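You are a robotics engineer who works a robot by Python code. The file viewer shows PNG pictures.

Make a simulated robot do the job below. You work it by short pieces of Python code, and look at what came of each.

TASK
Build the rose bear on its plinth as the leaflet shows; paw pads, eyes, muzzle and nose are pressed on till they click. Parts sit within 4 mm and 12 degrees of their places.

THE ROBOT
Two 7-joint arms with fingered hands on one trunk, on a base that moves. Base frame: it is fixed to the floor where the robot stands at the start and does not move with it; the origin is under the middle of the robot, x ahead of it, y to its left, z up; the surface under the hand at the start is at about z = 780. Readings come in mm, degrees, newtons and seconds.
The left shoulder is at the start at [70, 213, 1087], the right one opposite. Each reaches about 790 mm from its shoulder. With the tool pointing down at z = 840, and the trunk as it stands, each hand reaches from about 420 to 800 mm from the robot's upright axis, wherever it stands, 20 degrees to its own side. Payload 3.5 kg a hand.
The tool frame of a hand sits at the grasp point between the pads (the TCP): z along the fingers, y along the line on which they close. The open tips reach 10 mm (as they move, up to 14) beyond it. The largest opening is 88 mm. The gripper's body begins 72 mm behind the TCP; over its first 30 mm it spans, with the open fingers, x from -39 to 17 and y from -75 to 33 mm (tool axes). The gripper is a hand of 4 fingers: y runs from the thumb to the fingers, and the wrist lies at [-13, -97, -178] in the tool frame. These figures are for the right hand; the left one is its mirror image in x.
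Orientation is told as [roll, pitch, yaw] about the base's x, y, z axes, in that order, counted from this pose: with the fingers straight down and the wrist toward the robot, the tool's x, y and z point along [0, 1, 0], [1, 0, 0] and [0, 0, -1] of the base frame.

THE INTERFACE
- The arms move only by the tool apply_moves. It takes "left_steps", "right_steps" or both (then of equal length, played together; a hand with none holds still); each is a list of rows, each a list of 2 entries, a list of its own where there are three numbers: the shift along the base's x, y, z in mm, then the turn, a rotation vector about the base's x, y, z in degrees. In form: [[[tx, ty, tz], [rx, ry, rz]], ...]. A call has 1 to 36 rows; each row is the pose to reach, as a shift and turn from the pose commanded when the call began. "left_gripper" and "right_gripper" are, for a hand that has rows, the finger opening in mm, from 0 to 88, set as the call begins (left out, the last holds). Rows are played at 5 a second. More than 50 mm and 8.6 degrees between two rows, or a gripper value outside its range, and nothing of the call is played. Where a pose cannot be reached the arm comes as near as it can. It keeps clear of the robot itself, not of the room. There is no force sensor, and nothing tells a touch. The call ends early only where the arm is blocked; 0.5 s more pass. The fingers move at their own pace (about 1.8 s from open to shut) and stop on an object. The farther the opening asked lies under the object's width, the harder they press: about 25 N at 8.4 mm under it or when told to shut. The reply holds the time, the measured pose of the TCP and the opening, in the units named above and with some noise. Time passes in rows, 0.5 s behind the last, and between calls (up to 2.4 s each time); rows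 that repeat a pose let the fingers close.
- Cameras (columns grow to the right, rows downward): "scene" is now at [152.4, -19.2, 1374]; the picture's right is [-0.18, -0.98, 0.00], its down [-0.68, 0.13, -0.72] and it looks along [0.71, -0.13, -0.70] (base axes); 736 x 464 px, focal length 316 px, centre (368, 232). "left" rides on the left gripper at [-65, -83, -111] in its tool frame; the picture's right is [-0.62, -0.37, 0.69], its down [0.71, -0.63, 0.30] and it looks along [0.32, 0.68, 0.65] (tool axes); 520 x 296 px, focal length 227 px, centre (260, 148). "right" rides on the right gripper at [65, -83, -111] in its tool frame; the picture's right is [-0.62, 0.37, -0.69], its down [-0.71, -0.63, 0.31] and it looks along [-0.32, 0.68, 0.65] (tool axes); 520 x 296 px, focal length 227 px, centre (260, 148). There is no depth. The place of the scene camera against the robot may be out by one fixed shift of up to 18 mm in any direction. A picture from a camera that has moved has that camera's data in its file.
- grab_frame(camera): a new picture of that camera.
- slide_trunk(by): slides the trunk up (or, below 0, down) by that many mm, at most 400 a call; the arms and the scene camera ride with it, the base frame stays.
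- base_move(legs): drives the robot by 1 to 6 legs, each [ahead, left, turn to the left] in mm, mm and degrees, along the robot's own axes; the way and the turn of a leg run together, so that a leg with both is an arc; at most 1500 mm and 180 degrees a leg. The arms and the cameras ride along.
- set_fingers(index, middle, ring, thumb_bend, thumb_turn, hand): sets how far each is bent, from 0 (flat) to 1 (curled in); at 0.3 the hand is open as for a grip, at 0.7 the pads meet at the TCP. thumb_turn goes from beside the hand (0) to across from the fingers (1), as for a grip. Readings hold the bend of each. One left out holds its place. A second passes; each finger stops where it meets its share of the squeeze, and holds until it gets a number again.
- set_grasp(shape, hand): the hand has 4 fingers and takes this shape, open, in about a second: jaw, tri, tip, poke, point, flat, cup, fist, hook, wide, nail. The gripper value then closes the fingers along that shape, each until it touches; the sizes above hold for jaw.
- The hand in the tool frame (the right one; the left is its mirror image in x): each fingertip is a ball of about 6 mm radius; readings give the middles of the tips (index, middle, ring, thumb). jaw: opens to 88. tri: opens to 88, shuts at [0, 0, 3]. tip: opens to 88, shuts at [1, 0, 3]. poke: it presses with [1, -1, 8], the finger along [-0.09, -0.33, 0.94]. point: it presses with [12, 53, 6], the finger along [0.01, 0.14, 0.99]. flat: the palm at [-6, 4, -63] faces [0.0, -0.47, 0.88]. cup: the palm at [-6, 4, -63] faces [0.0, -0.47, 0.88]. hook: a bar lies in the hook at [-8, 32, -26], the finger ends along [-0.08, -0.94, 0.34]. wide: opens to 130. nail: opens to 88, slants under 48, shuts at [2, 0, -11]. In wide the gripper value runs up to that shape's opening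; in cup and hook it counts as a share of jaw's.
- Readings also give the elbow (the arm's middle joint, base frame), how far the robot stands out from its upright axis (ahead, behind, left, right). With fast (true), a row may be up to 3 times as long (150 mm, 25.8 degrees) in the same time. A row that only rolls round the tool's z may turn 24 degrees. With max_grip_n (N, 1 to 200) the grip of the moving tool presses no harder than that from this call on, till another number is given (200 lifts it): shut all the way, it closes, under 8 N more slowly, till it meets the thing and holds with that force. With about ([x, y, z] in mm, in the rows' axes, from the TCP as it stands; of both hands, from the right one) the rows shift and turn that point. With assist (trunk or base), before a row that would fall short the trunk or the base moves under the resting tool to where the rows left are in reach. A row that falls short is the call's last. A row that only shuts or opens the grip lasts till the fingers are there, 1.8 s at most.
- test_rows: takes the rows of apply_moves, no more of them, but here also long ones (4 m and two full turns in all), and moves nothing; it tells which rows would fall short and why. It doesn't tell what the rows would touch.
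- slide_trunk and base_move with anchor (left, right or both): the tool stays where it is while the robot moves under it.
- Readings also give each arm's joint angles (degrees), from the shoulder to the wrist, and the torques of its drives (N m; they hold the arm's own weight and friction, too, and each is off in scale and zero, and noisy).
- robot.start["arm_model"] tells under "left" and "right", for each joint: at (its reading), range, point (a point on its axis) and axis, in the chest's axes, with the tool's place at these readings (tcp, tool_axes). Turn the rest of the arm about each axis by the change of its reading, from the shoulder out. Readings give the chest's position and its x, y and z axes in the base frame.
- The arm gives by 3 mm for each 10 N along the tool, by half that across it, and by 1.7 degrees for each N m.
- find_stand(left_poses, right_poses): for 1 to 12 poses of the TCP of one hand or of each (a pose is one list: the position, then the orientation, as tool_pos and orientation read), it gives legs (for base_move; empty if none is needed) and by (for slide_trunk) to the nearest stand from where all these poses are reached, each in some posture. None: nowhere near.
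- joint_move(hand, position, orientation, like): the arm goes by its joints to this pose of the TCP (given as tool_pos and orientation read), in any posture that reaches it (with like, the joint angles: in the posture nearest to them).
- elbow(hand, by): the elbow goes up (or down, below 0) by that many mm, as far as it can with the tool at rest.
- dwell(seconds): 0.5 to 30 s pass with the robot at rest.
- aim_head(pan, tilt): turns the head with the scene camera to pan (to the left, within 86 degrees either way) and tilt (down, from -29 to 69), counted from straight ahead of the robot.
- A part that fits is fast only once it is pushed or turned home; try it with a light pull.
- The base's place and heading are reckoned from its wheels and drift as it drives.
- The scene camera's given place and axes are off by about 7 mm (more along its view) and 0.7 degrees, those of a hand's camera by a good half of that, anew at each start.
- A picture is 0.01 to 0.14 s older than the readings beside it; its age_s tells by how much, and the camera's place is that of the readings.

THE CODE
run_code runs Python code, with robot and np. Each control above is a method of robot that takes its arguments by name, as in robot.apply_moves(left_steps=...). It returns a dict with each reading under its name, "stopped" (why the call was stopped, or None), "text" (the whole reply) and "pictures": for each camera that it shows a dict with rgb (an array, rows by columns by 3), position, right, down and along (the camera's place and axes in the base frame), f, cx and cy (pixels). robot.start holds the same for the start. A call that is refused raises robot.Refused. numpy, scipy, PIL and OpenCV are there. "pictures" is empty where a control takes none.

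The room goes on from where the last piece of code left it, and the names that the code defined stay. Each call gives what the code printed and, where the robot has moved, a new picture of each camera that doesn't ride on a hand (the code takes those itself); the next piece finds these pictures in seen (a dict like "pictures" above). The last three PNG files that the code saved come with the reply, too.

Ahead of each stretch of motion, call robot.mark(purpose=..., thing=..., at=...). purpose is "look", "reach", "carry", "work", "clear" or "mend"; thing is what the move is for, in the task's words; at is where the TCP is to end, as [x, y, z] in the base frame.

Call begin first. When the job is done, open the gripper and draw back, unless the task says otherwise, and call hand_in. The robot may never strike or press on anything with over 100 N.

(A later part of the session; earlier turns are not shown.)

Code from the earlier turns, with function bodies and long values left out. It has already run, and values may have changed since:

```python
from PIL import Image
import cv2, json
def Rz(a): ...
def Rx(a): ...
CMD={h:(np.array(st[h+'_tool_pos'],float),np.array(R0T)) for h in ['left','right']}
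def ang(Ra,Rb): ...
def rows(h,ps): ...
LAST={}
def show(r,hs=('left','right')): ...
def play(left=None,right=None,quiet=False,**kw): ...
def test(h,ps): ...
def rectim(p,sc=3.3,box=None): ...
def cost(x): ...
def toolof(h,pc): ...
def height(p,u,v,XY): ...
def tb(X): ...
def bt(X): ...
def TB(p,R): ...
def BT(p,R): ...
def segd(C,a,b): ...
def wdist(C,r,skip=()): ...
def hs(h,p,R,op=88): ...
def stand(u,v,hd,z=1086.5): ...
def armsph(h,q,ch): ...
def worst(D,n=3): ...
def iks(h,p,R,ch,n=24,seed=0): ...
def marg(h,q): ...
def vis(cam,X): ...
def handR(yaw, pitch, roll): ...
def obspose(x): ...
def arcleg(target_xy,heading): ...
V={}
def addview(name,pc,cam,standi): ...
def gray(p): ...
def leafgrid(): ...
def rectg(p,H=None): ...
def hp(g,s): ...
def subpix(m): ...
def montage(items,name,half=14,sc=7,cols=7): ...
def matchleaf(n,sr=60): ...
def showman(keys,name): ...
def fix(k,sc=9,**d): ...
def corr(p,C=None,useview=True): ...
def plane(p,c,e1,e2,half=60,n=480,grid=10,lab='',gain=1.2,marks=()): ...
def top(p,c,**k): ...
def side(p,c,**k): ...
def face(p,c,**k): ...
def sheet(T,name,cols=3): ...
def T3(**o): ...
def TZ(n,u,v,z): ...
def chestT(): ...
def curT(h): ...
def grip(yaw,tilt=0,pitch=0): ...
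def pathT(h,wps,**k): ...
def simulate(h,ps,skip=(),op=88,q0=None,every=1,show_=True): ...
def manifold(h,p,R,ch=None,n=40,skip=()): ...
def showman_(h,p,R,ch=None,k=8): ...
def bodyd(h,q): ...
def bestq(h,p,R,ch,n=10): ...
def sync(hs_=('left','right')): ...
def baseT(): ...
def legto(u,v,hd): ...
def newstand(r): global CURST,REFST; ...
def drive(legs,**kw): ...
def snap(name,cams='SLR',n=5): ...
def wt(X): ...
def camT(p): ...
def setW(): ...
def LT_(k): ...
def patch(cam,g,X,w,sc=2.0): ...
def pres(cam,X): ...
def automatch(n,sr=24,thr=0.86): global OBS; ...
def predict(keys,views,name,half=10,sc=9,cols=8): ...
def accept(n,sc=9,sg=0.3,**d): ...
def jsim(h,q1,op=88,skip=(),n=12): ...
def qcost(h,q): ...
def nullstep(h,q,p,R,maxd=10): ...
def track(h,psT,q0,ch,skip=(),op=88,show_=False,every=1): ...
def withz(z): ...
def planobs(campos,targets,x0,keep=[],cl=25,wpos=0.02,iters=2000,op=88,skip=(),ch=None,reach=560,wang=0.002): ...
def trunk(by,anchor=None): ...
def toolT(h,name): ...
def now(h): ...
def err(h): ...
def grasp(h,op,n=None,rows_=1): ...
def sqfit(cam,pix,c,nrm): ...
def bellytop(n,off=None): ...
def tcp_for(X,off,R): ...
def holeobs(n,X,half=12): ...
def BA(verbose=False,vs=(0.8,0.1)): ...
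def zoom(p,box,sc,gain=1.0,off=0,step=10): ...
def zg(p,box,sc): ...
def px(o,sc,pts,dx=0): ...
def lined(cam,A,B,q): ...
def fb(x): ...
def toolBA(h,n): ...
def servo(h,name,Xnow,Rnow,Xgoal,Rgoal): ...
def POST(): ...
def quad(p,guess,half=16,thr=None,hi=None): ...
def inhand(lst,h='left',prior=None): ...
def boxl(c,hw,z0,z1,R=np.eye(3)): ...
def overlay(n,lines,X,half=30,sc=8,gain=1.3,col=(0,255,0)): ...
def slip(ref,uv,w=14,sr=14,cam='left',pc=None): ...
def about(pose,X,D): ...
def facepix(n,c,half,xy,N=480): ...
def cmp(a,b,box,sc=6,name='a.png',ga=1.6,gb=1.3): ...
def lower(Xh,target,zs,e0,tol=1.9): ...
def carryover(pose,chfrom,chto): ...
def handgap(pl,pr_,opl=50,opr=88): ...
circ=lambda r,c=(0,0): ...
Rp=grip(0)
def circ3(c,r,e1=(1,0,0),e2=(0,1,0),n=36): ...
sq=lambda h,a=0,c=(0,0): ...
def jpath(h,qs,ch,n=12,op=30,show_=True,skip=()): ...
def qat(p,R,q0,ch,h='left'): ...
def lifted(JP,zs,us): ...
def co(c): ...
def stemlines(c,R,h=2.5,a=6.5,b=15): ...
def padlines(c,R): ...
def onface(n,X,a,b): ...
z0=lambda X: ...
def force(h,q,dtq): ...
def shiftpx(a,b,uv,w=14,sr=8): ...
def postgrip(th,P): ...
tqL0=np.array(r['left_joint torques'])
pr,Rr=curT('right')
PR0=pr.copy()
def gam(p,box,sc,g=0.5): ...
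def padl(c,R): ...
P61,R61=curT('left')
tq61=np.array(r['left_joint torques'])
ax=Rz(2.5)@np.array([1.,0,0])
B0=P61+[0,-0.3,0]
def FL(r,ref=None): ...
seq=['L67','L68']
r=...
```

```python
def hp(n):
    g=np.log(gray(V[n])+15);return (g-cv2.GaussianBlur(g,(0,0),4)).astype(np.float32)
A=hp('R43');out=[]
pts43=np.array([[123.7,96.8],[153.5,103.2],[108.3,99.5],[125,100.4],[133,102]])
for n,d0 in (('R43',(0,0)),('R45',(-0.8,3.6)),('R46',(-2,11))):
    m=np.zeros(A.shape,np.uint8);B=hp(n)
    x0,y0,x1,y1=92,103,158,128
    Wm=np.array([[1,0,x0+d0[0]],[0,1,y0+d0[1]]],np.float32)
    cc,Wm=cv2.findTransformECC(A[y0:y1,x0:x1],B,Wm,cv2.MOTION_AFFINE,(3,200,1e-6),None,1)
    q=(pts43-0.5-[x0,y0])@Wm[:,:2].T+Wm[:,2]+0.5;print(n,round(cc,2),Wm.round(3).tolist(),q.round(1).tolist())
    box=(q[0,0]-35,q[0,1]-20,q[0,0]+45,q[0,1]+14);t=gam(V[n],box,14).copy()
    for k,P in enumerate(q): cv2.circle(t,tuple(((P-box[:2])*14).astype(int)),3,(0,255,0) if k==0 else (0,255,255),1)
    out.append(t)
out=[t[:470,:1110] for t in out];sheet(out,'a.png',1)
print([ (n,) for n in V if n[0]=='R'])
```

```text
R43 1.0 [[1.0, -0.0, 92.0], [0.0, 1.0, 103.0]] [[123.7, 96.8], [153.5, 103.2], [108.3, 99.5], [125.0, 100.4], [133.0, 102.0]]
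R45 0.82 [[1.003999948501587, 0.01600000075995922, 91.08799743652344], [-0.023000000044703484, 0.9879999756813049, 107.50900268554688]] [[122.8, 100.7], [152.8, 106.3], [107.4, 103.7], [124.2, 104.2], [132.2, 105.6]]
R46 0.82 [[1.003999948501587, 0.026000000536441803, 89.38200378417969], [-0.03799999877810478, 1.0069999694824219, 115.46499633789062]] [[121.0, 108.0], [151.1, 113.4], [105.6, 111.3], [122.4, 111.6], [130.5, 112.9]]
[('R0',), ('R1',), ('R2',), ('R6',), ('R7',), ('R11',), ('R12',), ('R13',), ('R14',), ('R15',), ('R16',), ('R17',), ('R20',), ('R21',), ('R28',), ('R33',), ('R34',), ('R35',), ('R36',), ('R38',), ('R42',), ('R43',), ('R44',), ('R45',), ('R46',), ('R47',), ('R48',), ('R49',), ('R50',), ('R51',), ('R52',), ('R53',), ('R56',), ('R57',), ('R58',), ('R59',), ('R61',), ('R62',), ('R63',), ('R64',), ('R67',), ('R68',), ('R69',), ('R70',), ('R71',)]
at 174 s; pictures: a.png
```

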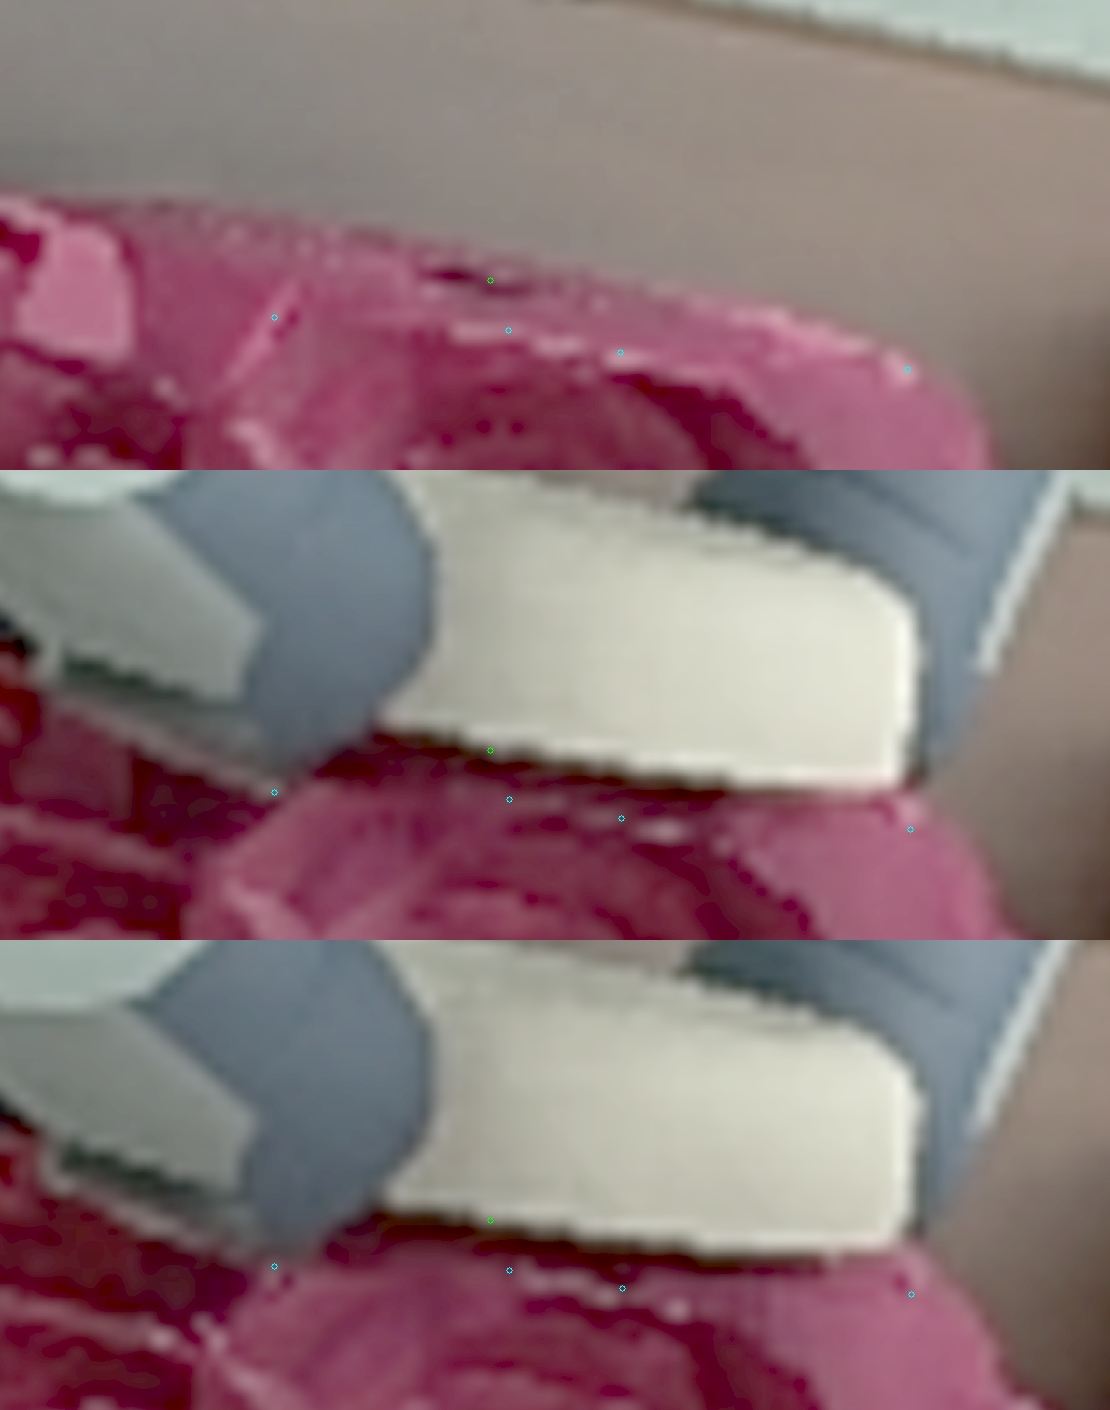

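```python
def rosepos(n,guess,ref='L56',uv=(314,210),w=9):
    f=lambda n:(lambda l:cv2.GaussianBlur(l,(0,0),0.7)-cv2.GaussianBlur(l,(0,0),5))(np.log(V[n]['rgb'][...,0].astype(np.float32)+15))
    A=f(ref)[uv[1]-w:uv[1]+w+8,uv[0]-w+1:uv[0]+w+1];sr=7;u,v=guess
    d,mx=subpix(cv2.matchTemplate(f(n)[v-w-sr:v+w+sr+8,u-w-sr+1:u+w+sr+1],A,cv2.TM_CCOEFF_NORMED));return np.array(guess)+d-sr,mx
T=[];cols={}
base=None
for n,gs,col in (('L56',(314,210),(0,255,0)),('L55',(314,210),(255,255,255)),('L57',(308,213),(0,255,255)),('L58',(308,214),(0,128,255)),('L59',(311,207),(255,255,0)),('L62',(311,211),(255,128,0))):
    c_,mx=rosepos(n,gs);print(n,c_.round(2),round(mx,2))
    box=(c_[0]-50,c_[1]-40,c_[0]+20,c_[1]+25);t=zoom(V[n],box,8,2.2);T.append(t)
    if base is None: base=t.copy()
    f=t.astype(np.float32);m=((f[...,1]+1)/(f[...,0]+1)>0.62).astype(np.uint8)
    cs,_=cv2.findContours(m,cv2.RETR_LIST,cv2.CHAIN_APPROX_NONE);cv2.drawContours(base,cs,-1,col,1)
sheet(T,'a.png',3);Image.fromarray(cv2.resize(base,None,fx=2,fy=2,interpolation=cv2.INTER_NEAREST)).save('b.png')
```

```text
L56 [313.97 209.99] 1.0
L55 [314.44 210.5 ] 0.83
L57 [307.08 212.78] 0.82
L58 [306.29 213.97] 0.85
L59 [309.94 206.32] 0.9
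L62 [309.16 210.05] 0.86
at 174 s; pictures: a.png, b.png
```

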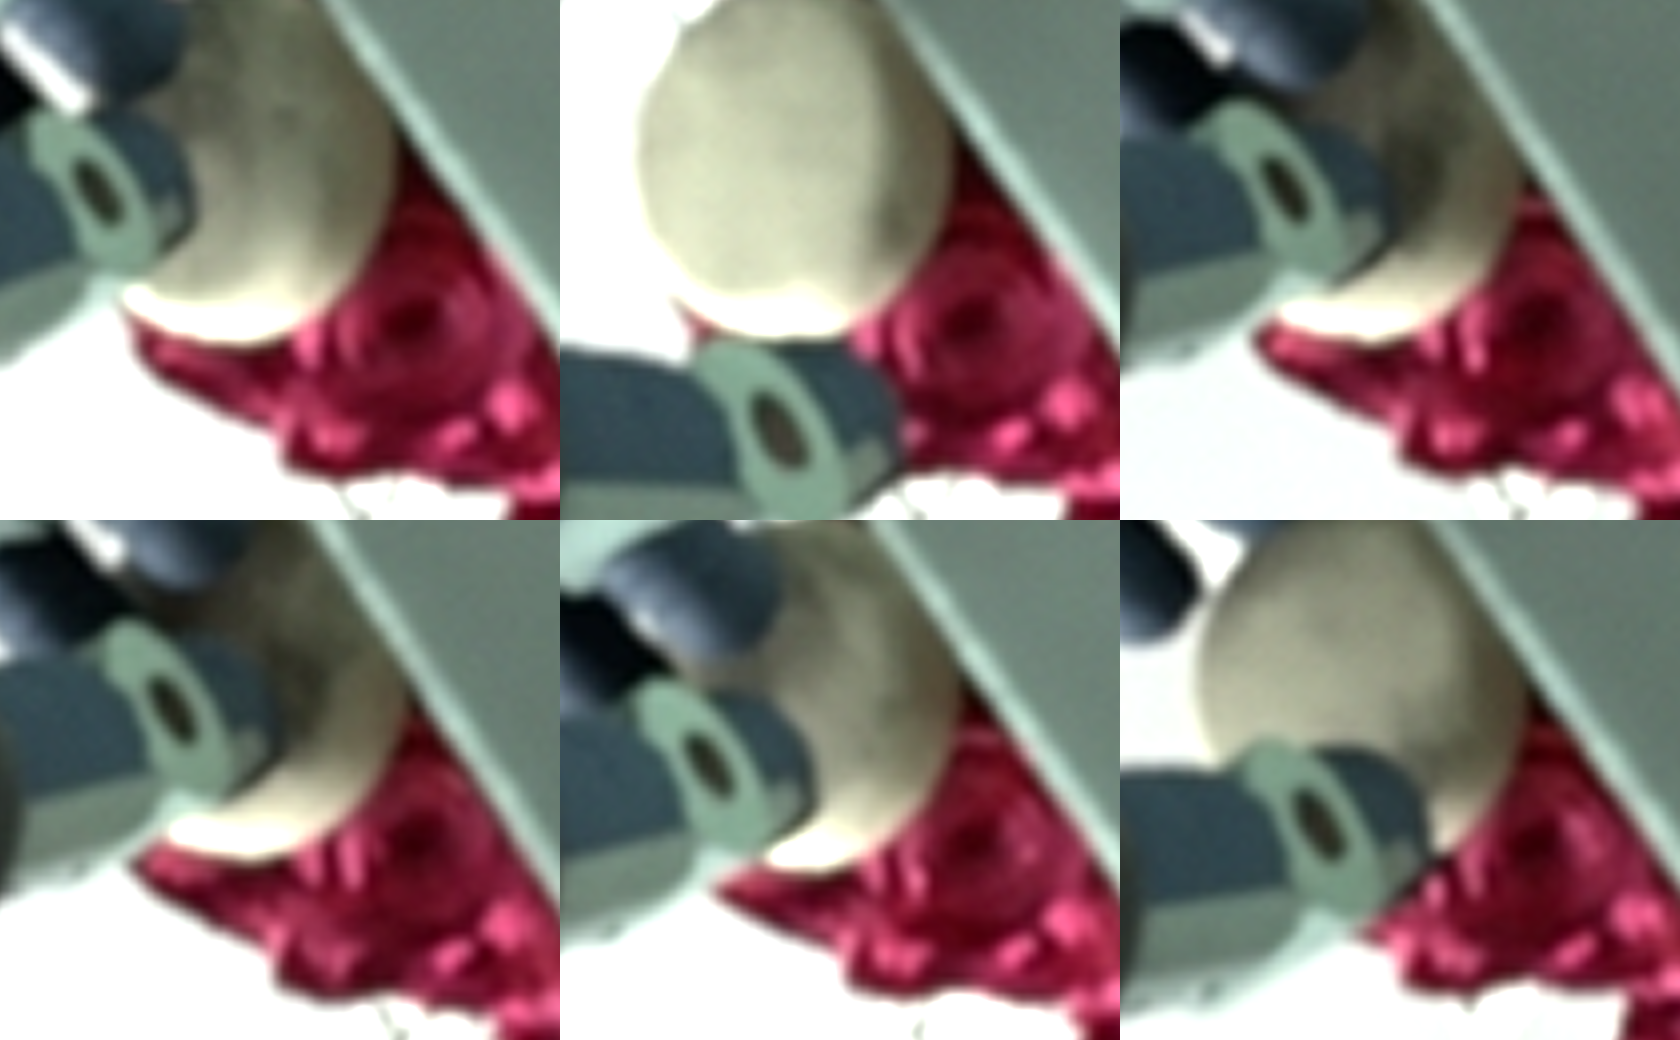

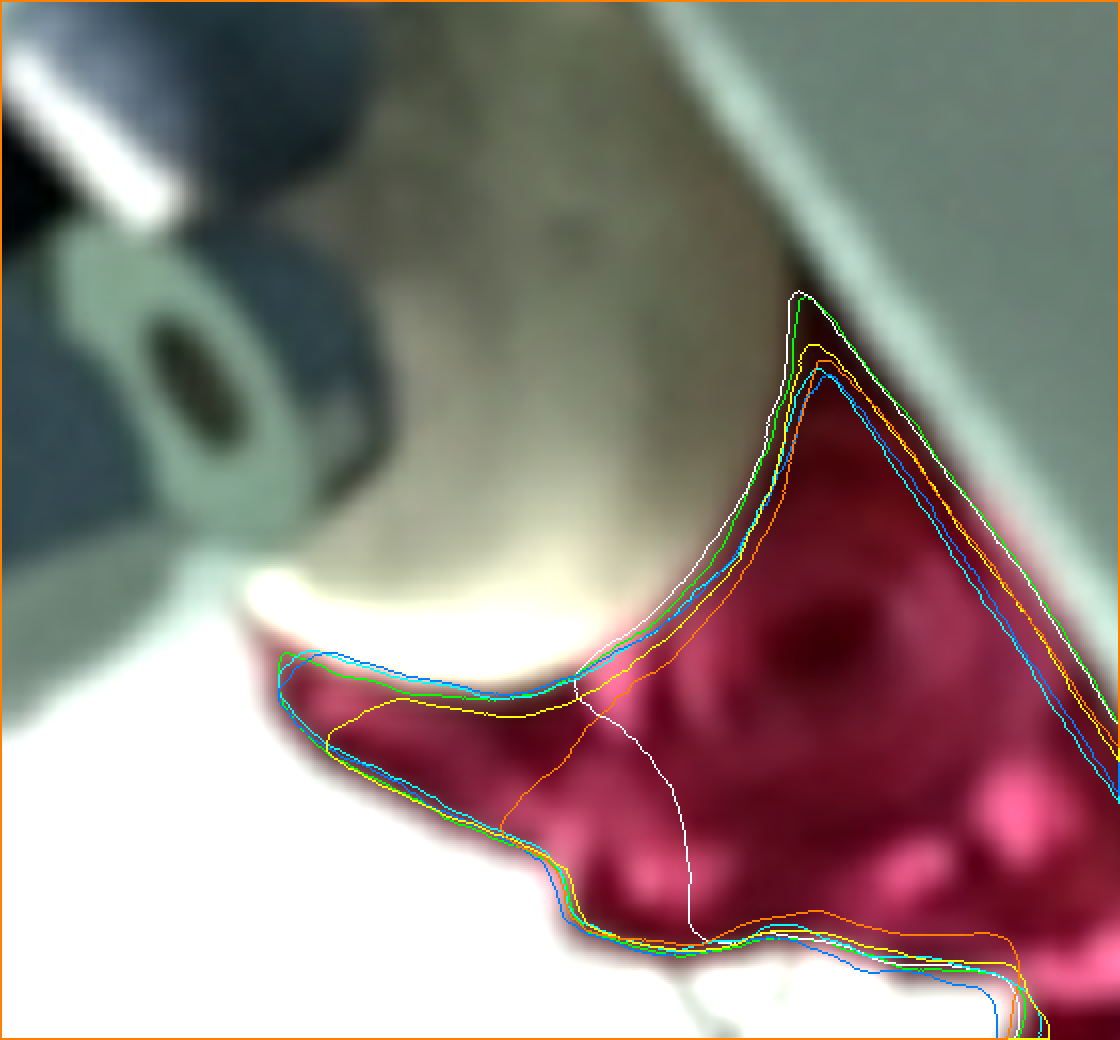

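```python
def padedge(n,row=188):
    f=V[n]['rgb'][row-3:row+4,245:285].astype(np.float32).mean(0);return f
robot.mark(purpose='mend',thing='paw pad',at=tb(B0+3*ax).round().tolist())
r=play(left=[TB(B0+d*ax,R61) for d in (2,4)],quiet=True);err('left');FL(r);snap('72','L',3)
r=play(left=[TB(B0+d*ax,R61) for d in (4,3.5,2,0.5)],left_gripper=37,quiet=True);err('left');FL(r);snap('73','L',3)
p,R=toolBA('left','L73');c=p+R@[0.9,1.5,1.0]
sheet([overlay('L73',padl(c,R),c,half=35,sc=8,gain=2),overlay('L72',padl(toolBA('left','L72')[0]+R@[0.9,2.2,-1.7],R),c,half=35,sc=8,gain=2)],'a.png',2)
```

```text
left at [ 528.94 -425.57  815.23] err [-2.55 -1.62 -2.67] [-0.23  0.14 -0.22]
   F [ 4.  -0.3 -0.6]
left at [ 527.73 -423.64  816.15] err [-0.27  0.46 -1.75] [-0.25  0.15 -0.14]
   F [-0.  -1.1 -0.5]
at 177 s; pictures: scene, a.png
```

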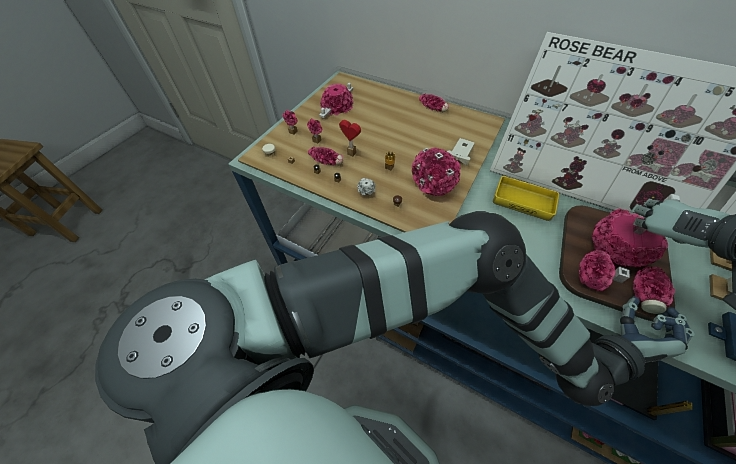

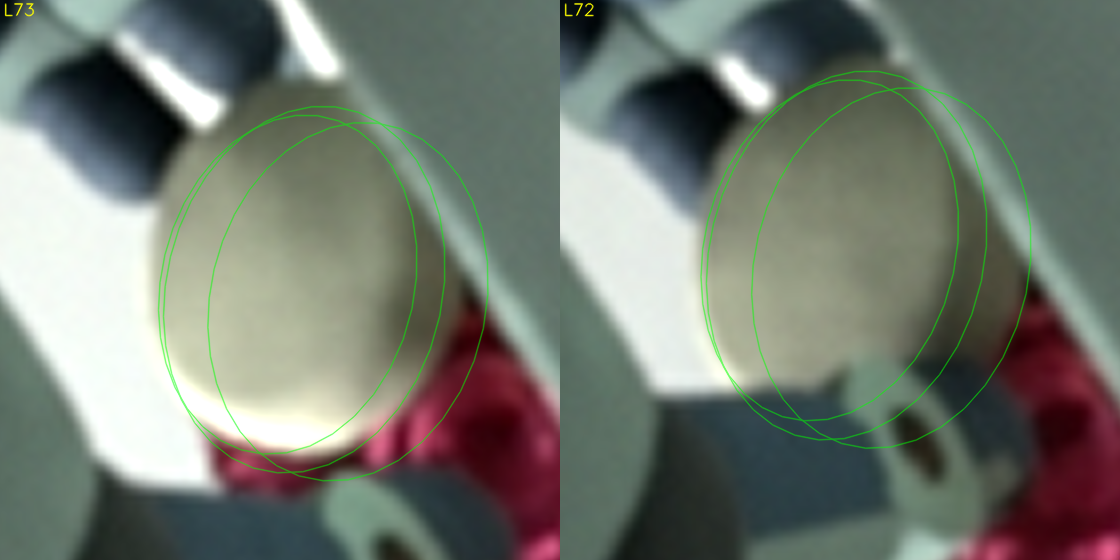

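```python
B1=B0+[0,-1.6,0]
r=play(left=[TB(B1+0*ax,R61)]*4,left_gripper=15,max_grip_n=18,quiet=True);err('left');FL(r);print(r['left_fingertips']);snap('74','L',3)
robot.mark(purpose='work',thing='paw pad',at=tb(B1+3*ax).round().tolist())
r=play(left=[TB(B1+d*ax,R61) for d in (3,6.5,9.5)],right=[TB(PR0+[d,0,0],Rr) for d in (-4,-7,-9)],quiet=True);err('left');FL(r);print(r['left_fingertips']);snap('75','LR',3)
sheet([zoom(V[n],(240,150,340,250),5,2.2) for n in ('L67','L74','L75')],'a.png',3)
```

```text
left at [ 528.14 -424.35  816.97] err [ 0.64  1.37 -0.93] [-0.33  0.04 -0.12]
   F [ 0.3  0.6 -0. ]
[[-8.1, 17.8, 3.3], [7.9, 17.1, 2.3], [20.3, -7.1, -50.3], [-0.2, -18.9, 2.7]]
left at [ 528.79 -426.42  815.87] err [-8.2  -1.11 -2.03] [-0.4   0.24 -0.28]
   F [17.  -3.3 -4.9]
[[-7.4, 17.4, 3.0], [7.8, 15.8, 2.5], [21.4, -3.9, -55.2], [0.4, -18.6, 2.2]]
at 179 s; pictures: scene, a.png
```

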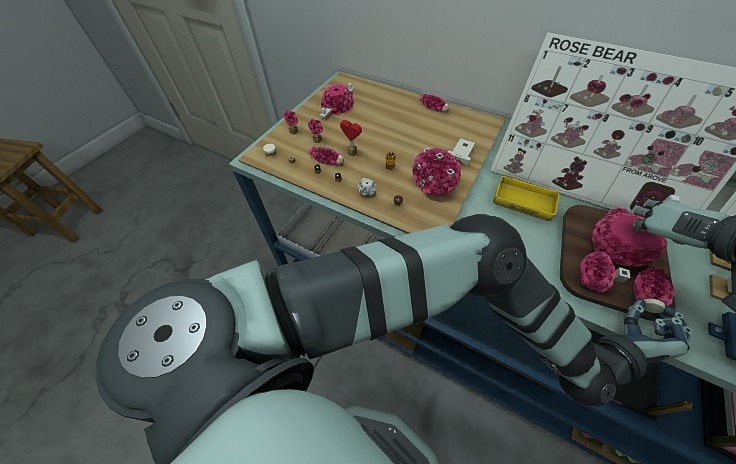

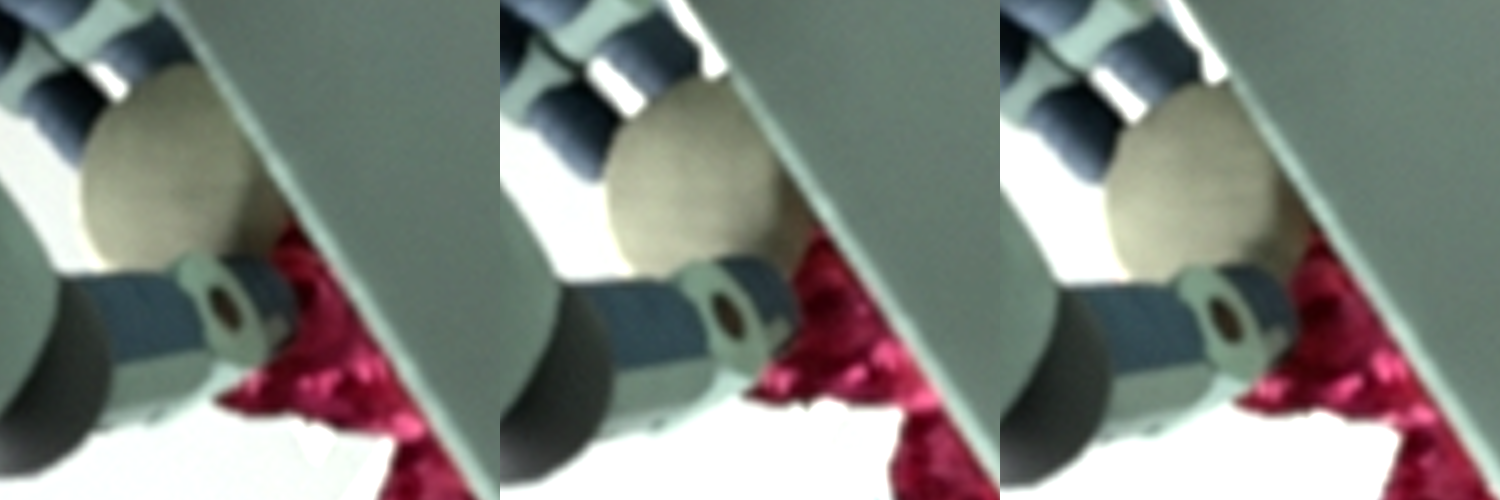

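```python
r=play(left=[TB(B1+d*ax,R61) for d in (6,3,0.5)],right=[TB(PR0+[d,0,0],Rr) for d in (-6,-4,-3)],quiet=True);err('left');FL(r);snap('76','LR',3)
seq=['L75','L76']
for i,d in enumerate((-1.5,-3,-4.5)):
    r=play(left=[TB(B1+d*ax,R61)],quiet=True);err('left');f=FL(r);n='%d'%(77+i);snap(n,'LR',3);seq.append('L'+n)
    a=shiftpx('L76','L'+n,(307,218),w=8,sr=8);b=shiftpx('L76','L'+n,(264,190),w=8,sr=8)
    print('   leg in hand',a,'pad in hand',b,'leg on plinth',shiftpx('R76','R'+n,(45,110),sr=10),'sock',shiftpx('R76','R'+n,(125,78)))
    if f[0]<-1.8 or a[0] is None or a[0][0]>2: break
sheet([zoom(V[n],(250,160,330,240),4,2.2) for n in seq],'a.png',5)
```

```text
left at [ 529.06 -425.89  816.66] err [ 1.05 -0.19 -1.24] [-0.19  0.15  0.01]
   F [-1.   3.1  2.3]
left at [ 527.37 -426.05  816.17] err [ 1.37 -0.26 -1.73] [-0.24  0.08 -0.  ]
   F [-2.9  0.7  1.2]
   leg in hand (array([ 0.98, -0.63], dtype=float32), 0.86) pad in hand (array([ 0.22, -0.12], dtype=float32), 0.98) leg on plinth (array([ 1.01, -2.47], dtype=float32), 0.77) sock (array([ 0.58, -0.72], dtype=float32), 0.95)
at 181 s; pictures: scene, a.png
```

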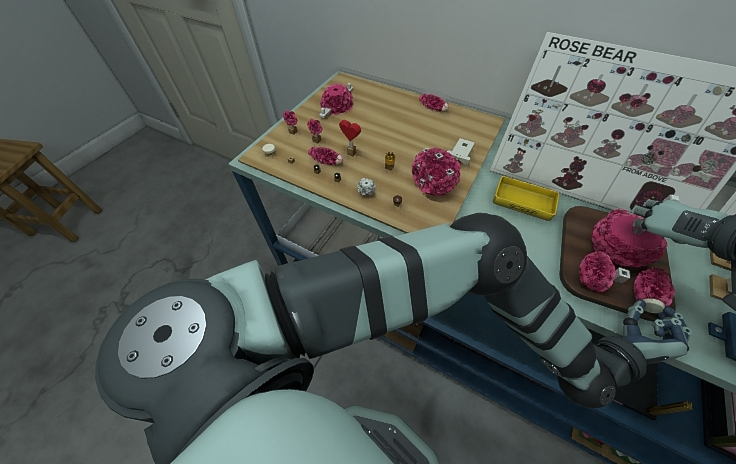

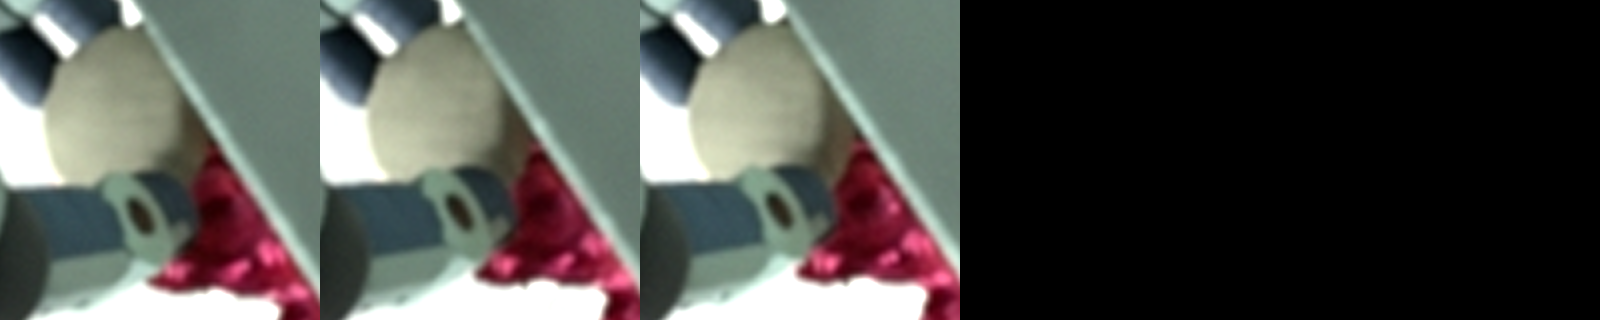

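```python
def padrel(lst,name='b.png'):
    base=None;T=[]
    for (n,gs),col in zip(lst,[(0,255,0),(255,255,255),(0,255,255),(255,255,0),(255,128,0),(0,128,255)]):
        c_,mx=rosepos(n,gs);print(n,c_.round(2),round(mx,2),col)
        box=(c_[0]-55,c_[1]-45,c_[0]+20,c_[1]+25);t=zoom(V[n],box,7,2.2)[:488,:524];T.append(t)
        if base is None: base=t.copy()
        f=t.astype(np.float32);m=((f[...,1]+1)/(f[...,0]+1)>0.62).astype(np.uint8)
        cs,_=cv2.findContours(m,cv2.RETR_LIST,cv2.CHAIN_APPROX_NONE);cv2.drawContours(base,cs,-1,col,1)
    sheet(T,'a.png',3);Image.fromarray(cv2.resize(base,None,fx=2,fy=2,interpolation=cv2.INTER_NEAREST)).save(name)
padrel([('L77',(303,211)),('L76',(303,211)),('L75',(302,213)),('L74',(302,210)),('L63',(301,210)),('L70',(301,209))])
```

```text
L77 [304.8  210.64] 0.78 (0, 255, 0)
L76 [304.59 210.65] 0.73 (255, 255, 255)
L75 [302.49 212.96] 0.62 (0, 255, 255)
L74 [304.05 210.83] 0.68 (255, 255, 0)
L63 [301.81 209.83] 0.51 (255, 128, 0)
L70 [303.16 209.  ] 0.72 (0, 128, 255)
at 181 s; pictures: a.png, b.png
```

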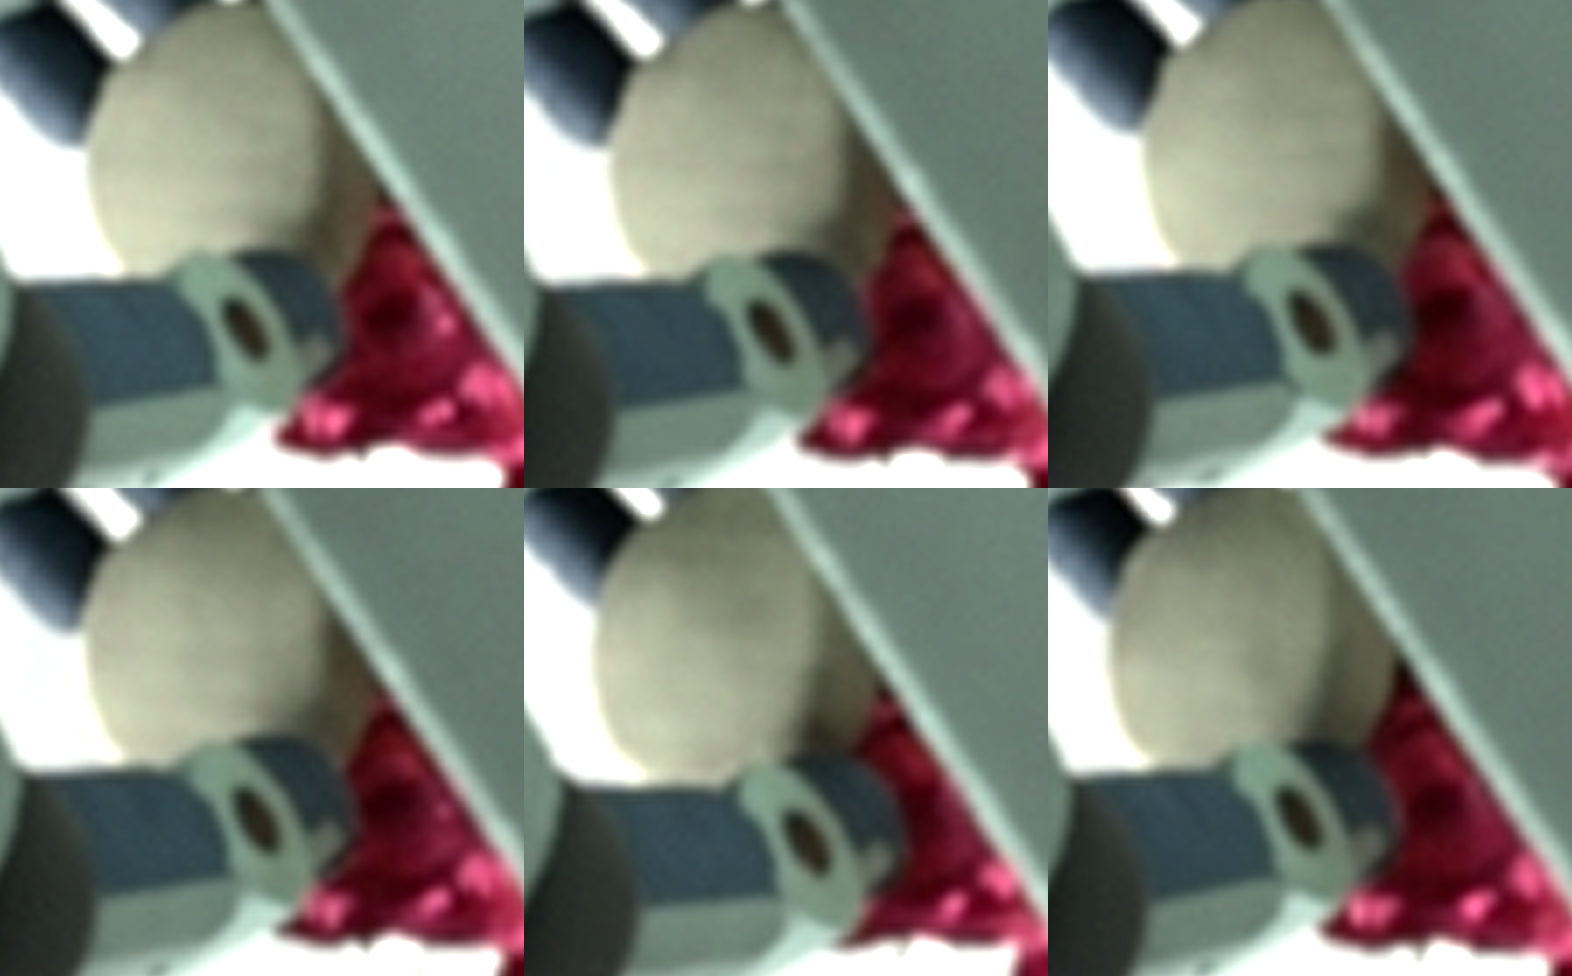

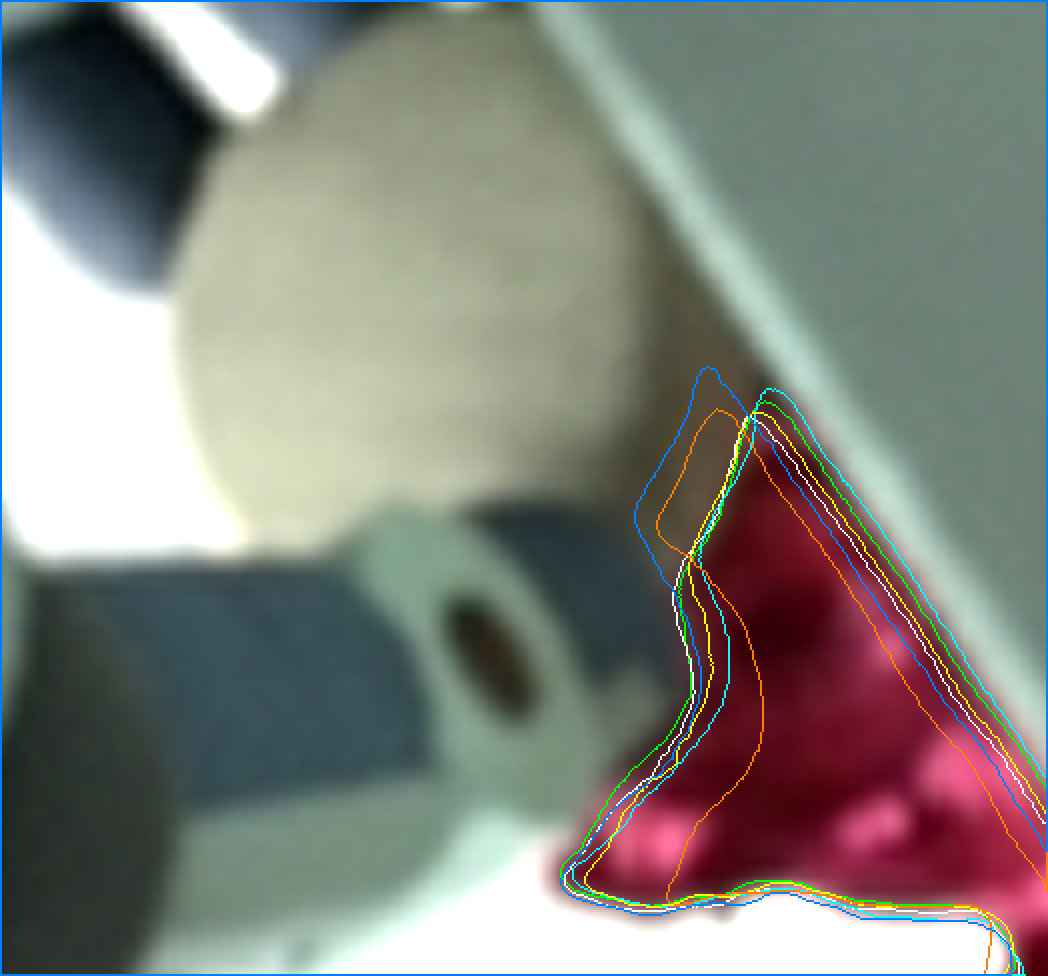

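```python
r=play(left=[TB(B1-3.5*ax,R61)],quiet=True);err('left');f=FL(r);snap('78','LR',3)
print('leg on plinth',shiftpx('R76','R78',(45,110),sr=10),'sock',shiftpx('R76','R78',(125,78)))
padrel([('L78',(305,211)),('L76',(303,211)),('L70',(301,209))])
```

```text
left at [ 525.41 -425.23  815.03] err [ 1.4   0.65 -2.87] [-0.19  0.11  0.01]
   F [-5.1  1.5  1.7]
leg on plinth (array([ 1.77, -5.25], dtype=float32), 0.82) sock (array([ 1.21, -1.58], dtype=float32), 0.96)
L78 [305.31 210.82] 0.83 (0, 255, 0)
L76 [304.59 210.65] 0.73 (255, 255, 255)
L70 [303.16 209.  ] 0.72 (0, 255, 255)
at 181 s; pictures: scene, a.png, b.png
```

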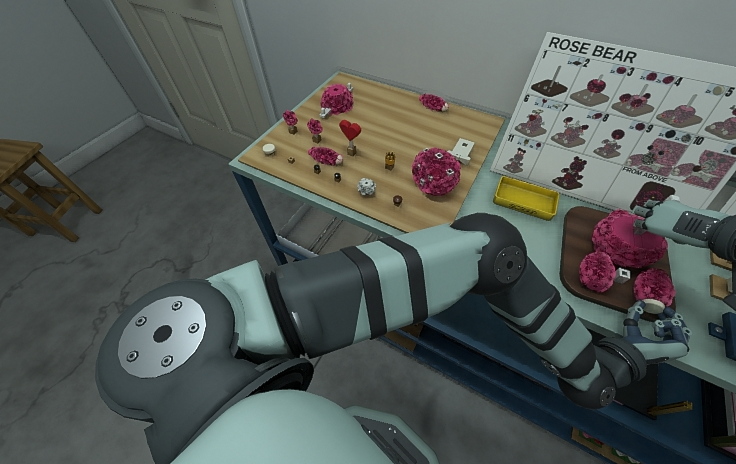

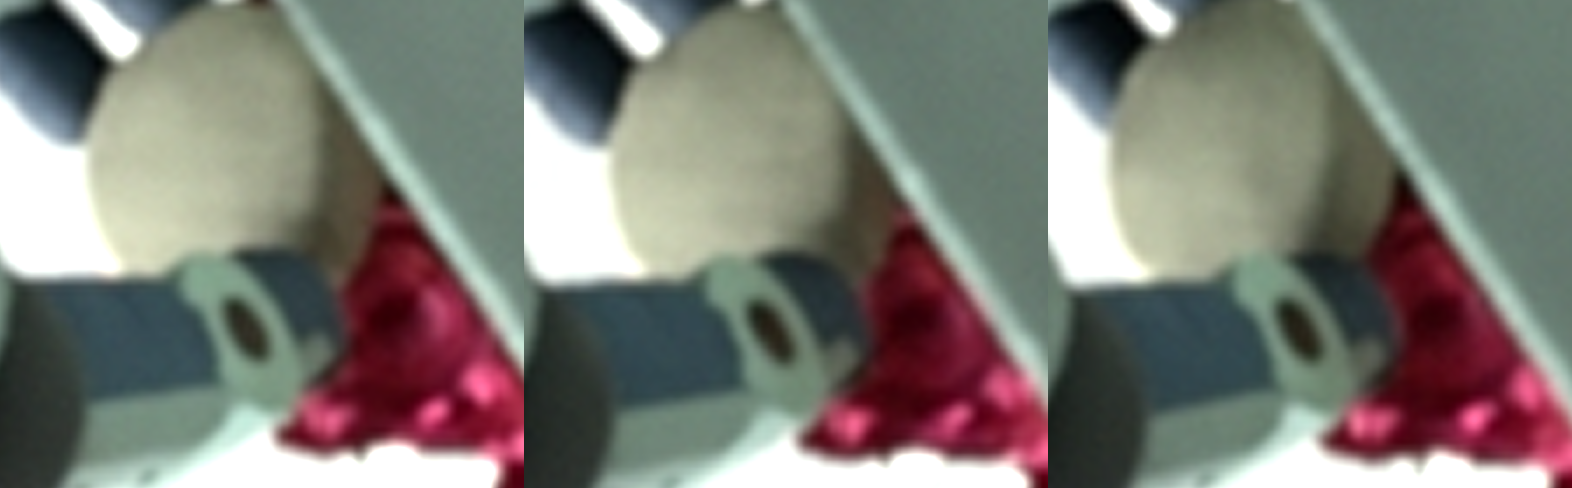

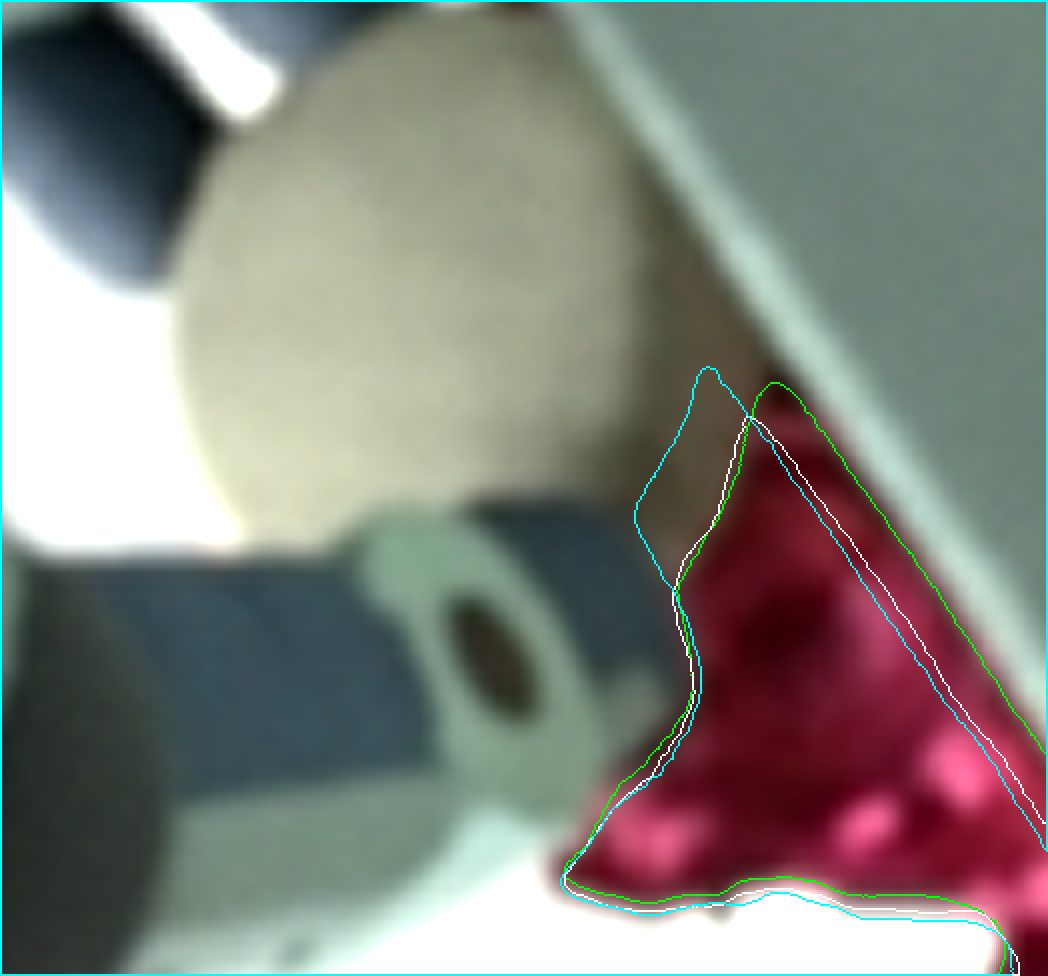

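```python
ch=chestT();q0=LAST['left_joint angles']
G1=np.array([546.3-0.9,439.9-0.9,810.2])
robot.mark(purpose='clear',thing='paw pad',at=tb(B1-25*ax).round().tolist())
r=play(left=[TB(B1+d*ax,R61) for d in (-1,-0.5,-0.5,-4,-14)],left_gripper=44,quiet=True)
w=[([490,-405,825],grip(-88,-88)),([470,-330,850],grip(-90,-78)),([515,-200,915],grip(-90,-45,0)),([570,0,945],grip(-65,-10,0)),([560,250,920],grip(-22,0,0)),([542,420,880],grip(-2,0,0)),(G1+[0,0,40],Rp)]
ps=pathT('left',w,step=48,astep=8.2,blend=1.0)
print(len(ps),track('left',[BT(*p) for p in ps],q0,ch,op=44,show_=True,every=3,skip=('legR',)),min(handgap(p,CMD['right'],44,10) for p in ps))
t=test('left',ps+[TB(G1,Rp)]);print(t[:300])
```

```text
0 [ 501. -406.  825.] [  91.  -16.   42.   81.  -11.   74. -141.] 0.0 [('plinth', 19), ('table', 25)] [('table', 112)] 130
3 [ 484. -294.  868.] [ 102.   14.   58.  116.   12.   67. -127.] 0.0 [('legL', 50), ('plinth', 66)] [('table', 168)] 162
6 [ 515. -196.  911.] [ 120.   35.   59.  121.   29.   29. -104.] 0.0 [('legL', 109), ('table', 113)] [('table', 221)] 226
9 [547. -84. 932.] [128.  51.  58. 113.  39.   1. -97.] 0.0 [('head', 102), ('table', 135)] [('head', 220)] 248
12 [567.  36. 940.] [133.  62.  54. 100.  49. -16. -94.] 0.0 [('head', 57), ('front', 118)] [('head', 228)] 257
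15 [563. 173. 928.] [137.  77.  54.  93.  61. -12. -94.] 0.0 [('heart', 81), ('muz', 96)] [('heart', 221)] 266
18 [554. 310. 905.] [ 126.   86.   69.   76.   69.   -6. -101.] 0.0 [('heart', 60), ('armD', 71)] [('heart', 231)] 268
21 [545. 427. 859.] [ 121.   85.   64.   54.   60.  -11. -107.] 0.0 [('front', 40), ('ear1', 48)] [('front', 197)] 269
22 [545. 439. 850.] [ 121.   84.   59.   51.   57.  -14. -106.] 0.1 [('front', 33), ('ear1', 42)] [('front', 188)] 269
23 (array([ 121.19,   84.32,   59.27,   51.2 ,   56.61,  -14.29, -105.86]), array([ -0.,   7.,  19., 112., 130.])) 48.825149838708185
every row is in reach
left fingertips at the last pose, as now bent (base frame): [[622.0, 358.0, 806.0], [624.0, 373.0, 806.0], [592.0, 390.0, 856.0], [567.0, 372.0, 807.0]]
at 183 s; pictures: scene
```

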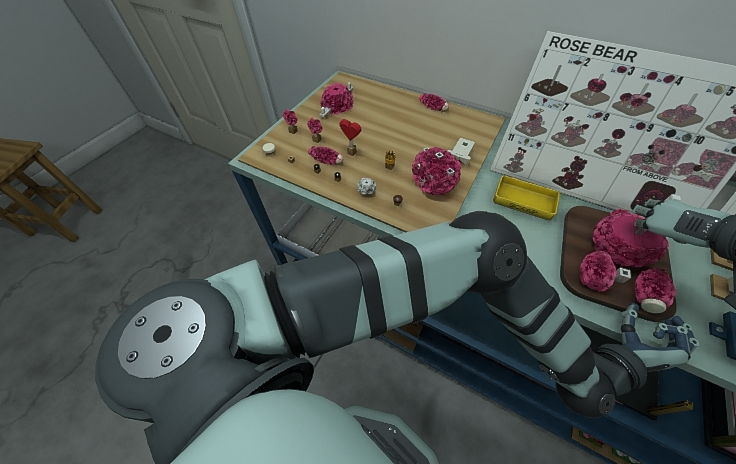

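```python
snap('79','L',3)
ps=pathT('left',w[:-1]+[(G1+[0,0,22],Rp)],step=48,astep=8.2,blend=1.0)
robot.mark(purpose='reach',thing='paw pad',at=tb(G1).round().tolist())
r=play(left=ps);e=err('left');err('right')
snap('80','SLR',5);automatch('S80');automatch('R80');BA()
p,R=toolBA('left','L80');c=np.array([546.3,439.9,808.9])
def padl(c,R): return circ3(c,14.3,R[:,0],R[:,1])+circ3(c+1.8*R[:,2],15.8,R[:,0],R[:,1])+circ3(c+8*R[:,2],15.8,R[:,0],R[:,1])
c2=np.array([547.4,370.3,808.9])
sheet([overlay('L80',padl(c,Rp),c,half=30,sc=9,gain=1.3),overlay('L39',padl(c2,Rp),c2,half=30,sc=9,gain=1.3),zoom(V['S80'],(555,190,690,325),4,1.5)],'a.png',3)
```

```text
left pos [596.6 367.1 832.5] rpy [-0.2, -0.4, -7.2] err [ 2.44 -1.74  0.3 ] [-0.25 -0.37 -0.06] open 44.4 
  q [111.4, 86.0, 67.4, 53.6, 53.7, -13.4, -104.6] elb [243.4, 305.9, 1069.6] tq [6.52, -5.66, 4.84, 0.17, -0.75, -0.05, 0.11]
  t 188.7 chest [-35.9, -129.8, 1063.4] base [-38.1, -130.6, -20.0]
left at [546.77 438.35 831.44] err [ 1.37 -0.65 -0.76] [-0.13 -0.34  0.11]
right at [ 649.26 -371.46  891.29] err [ 1.01 -1.22  0.76] [ 0.1   0.13 -0.16]
S80 193 192 shift px [ 0.11 -0.17]
R80 47 42 shift px [0.56 1.07]
at 189 s; pictures: scene, a.png
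```

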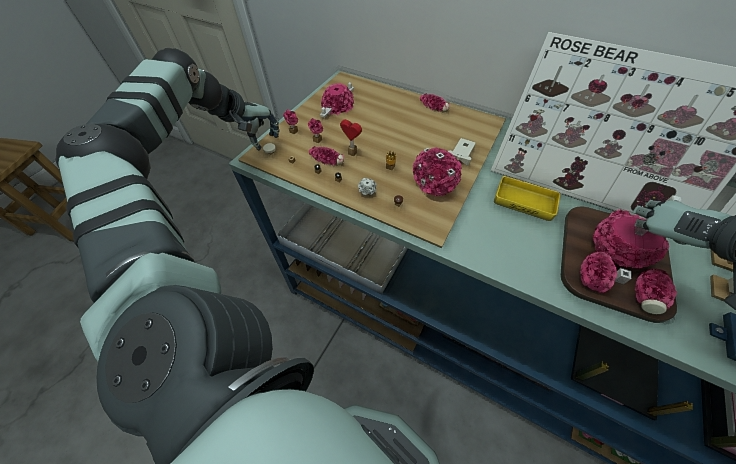

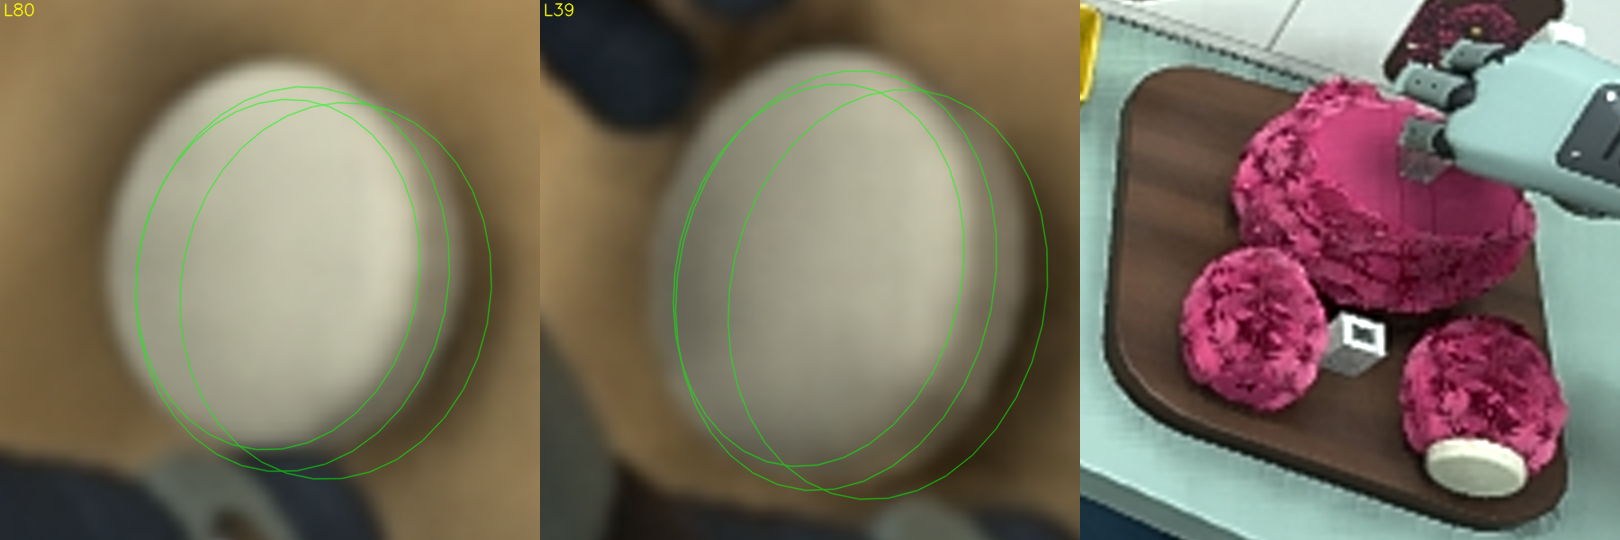

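```python
pc,Rc=curT('left');tgt=np.array([546.8,439.3,811.0])-e
r=play(left=[TB(pc+(tgt-pc)*s,Rc) for s in (0.5,0.85,1)],quiet=True);err('left');snap('81','L',4)
p,R=toolBA('left','L81')
def tl(n,X,half=35,sc=7,gain=1.5):
    p,R=toolBA('left',n);return overlay(n,padl(p+R@np.array(X),R),p+R@[0.9,0.9,0],half=half,sc=sc,gain=gain)
sheet([tl(n,[0.9,0.9,0]) for n in ('L81','L39')]+[tl(n,[0.9,0.9,0],gain=2.2) for n in ('L76','L43')],'a.png',4)
```

```text
left at [545.66 437.76 811.23] err [ 0.23 -2.19 -0.52] [-0.2  -0.25  0.17]
at 190 s; pictures: scene, a.png
```

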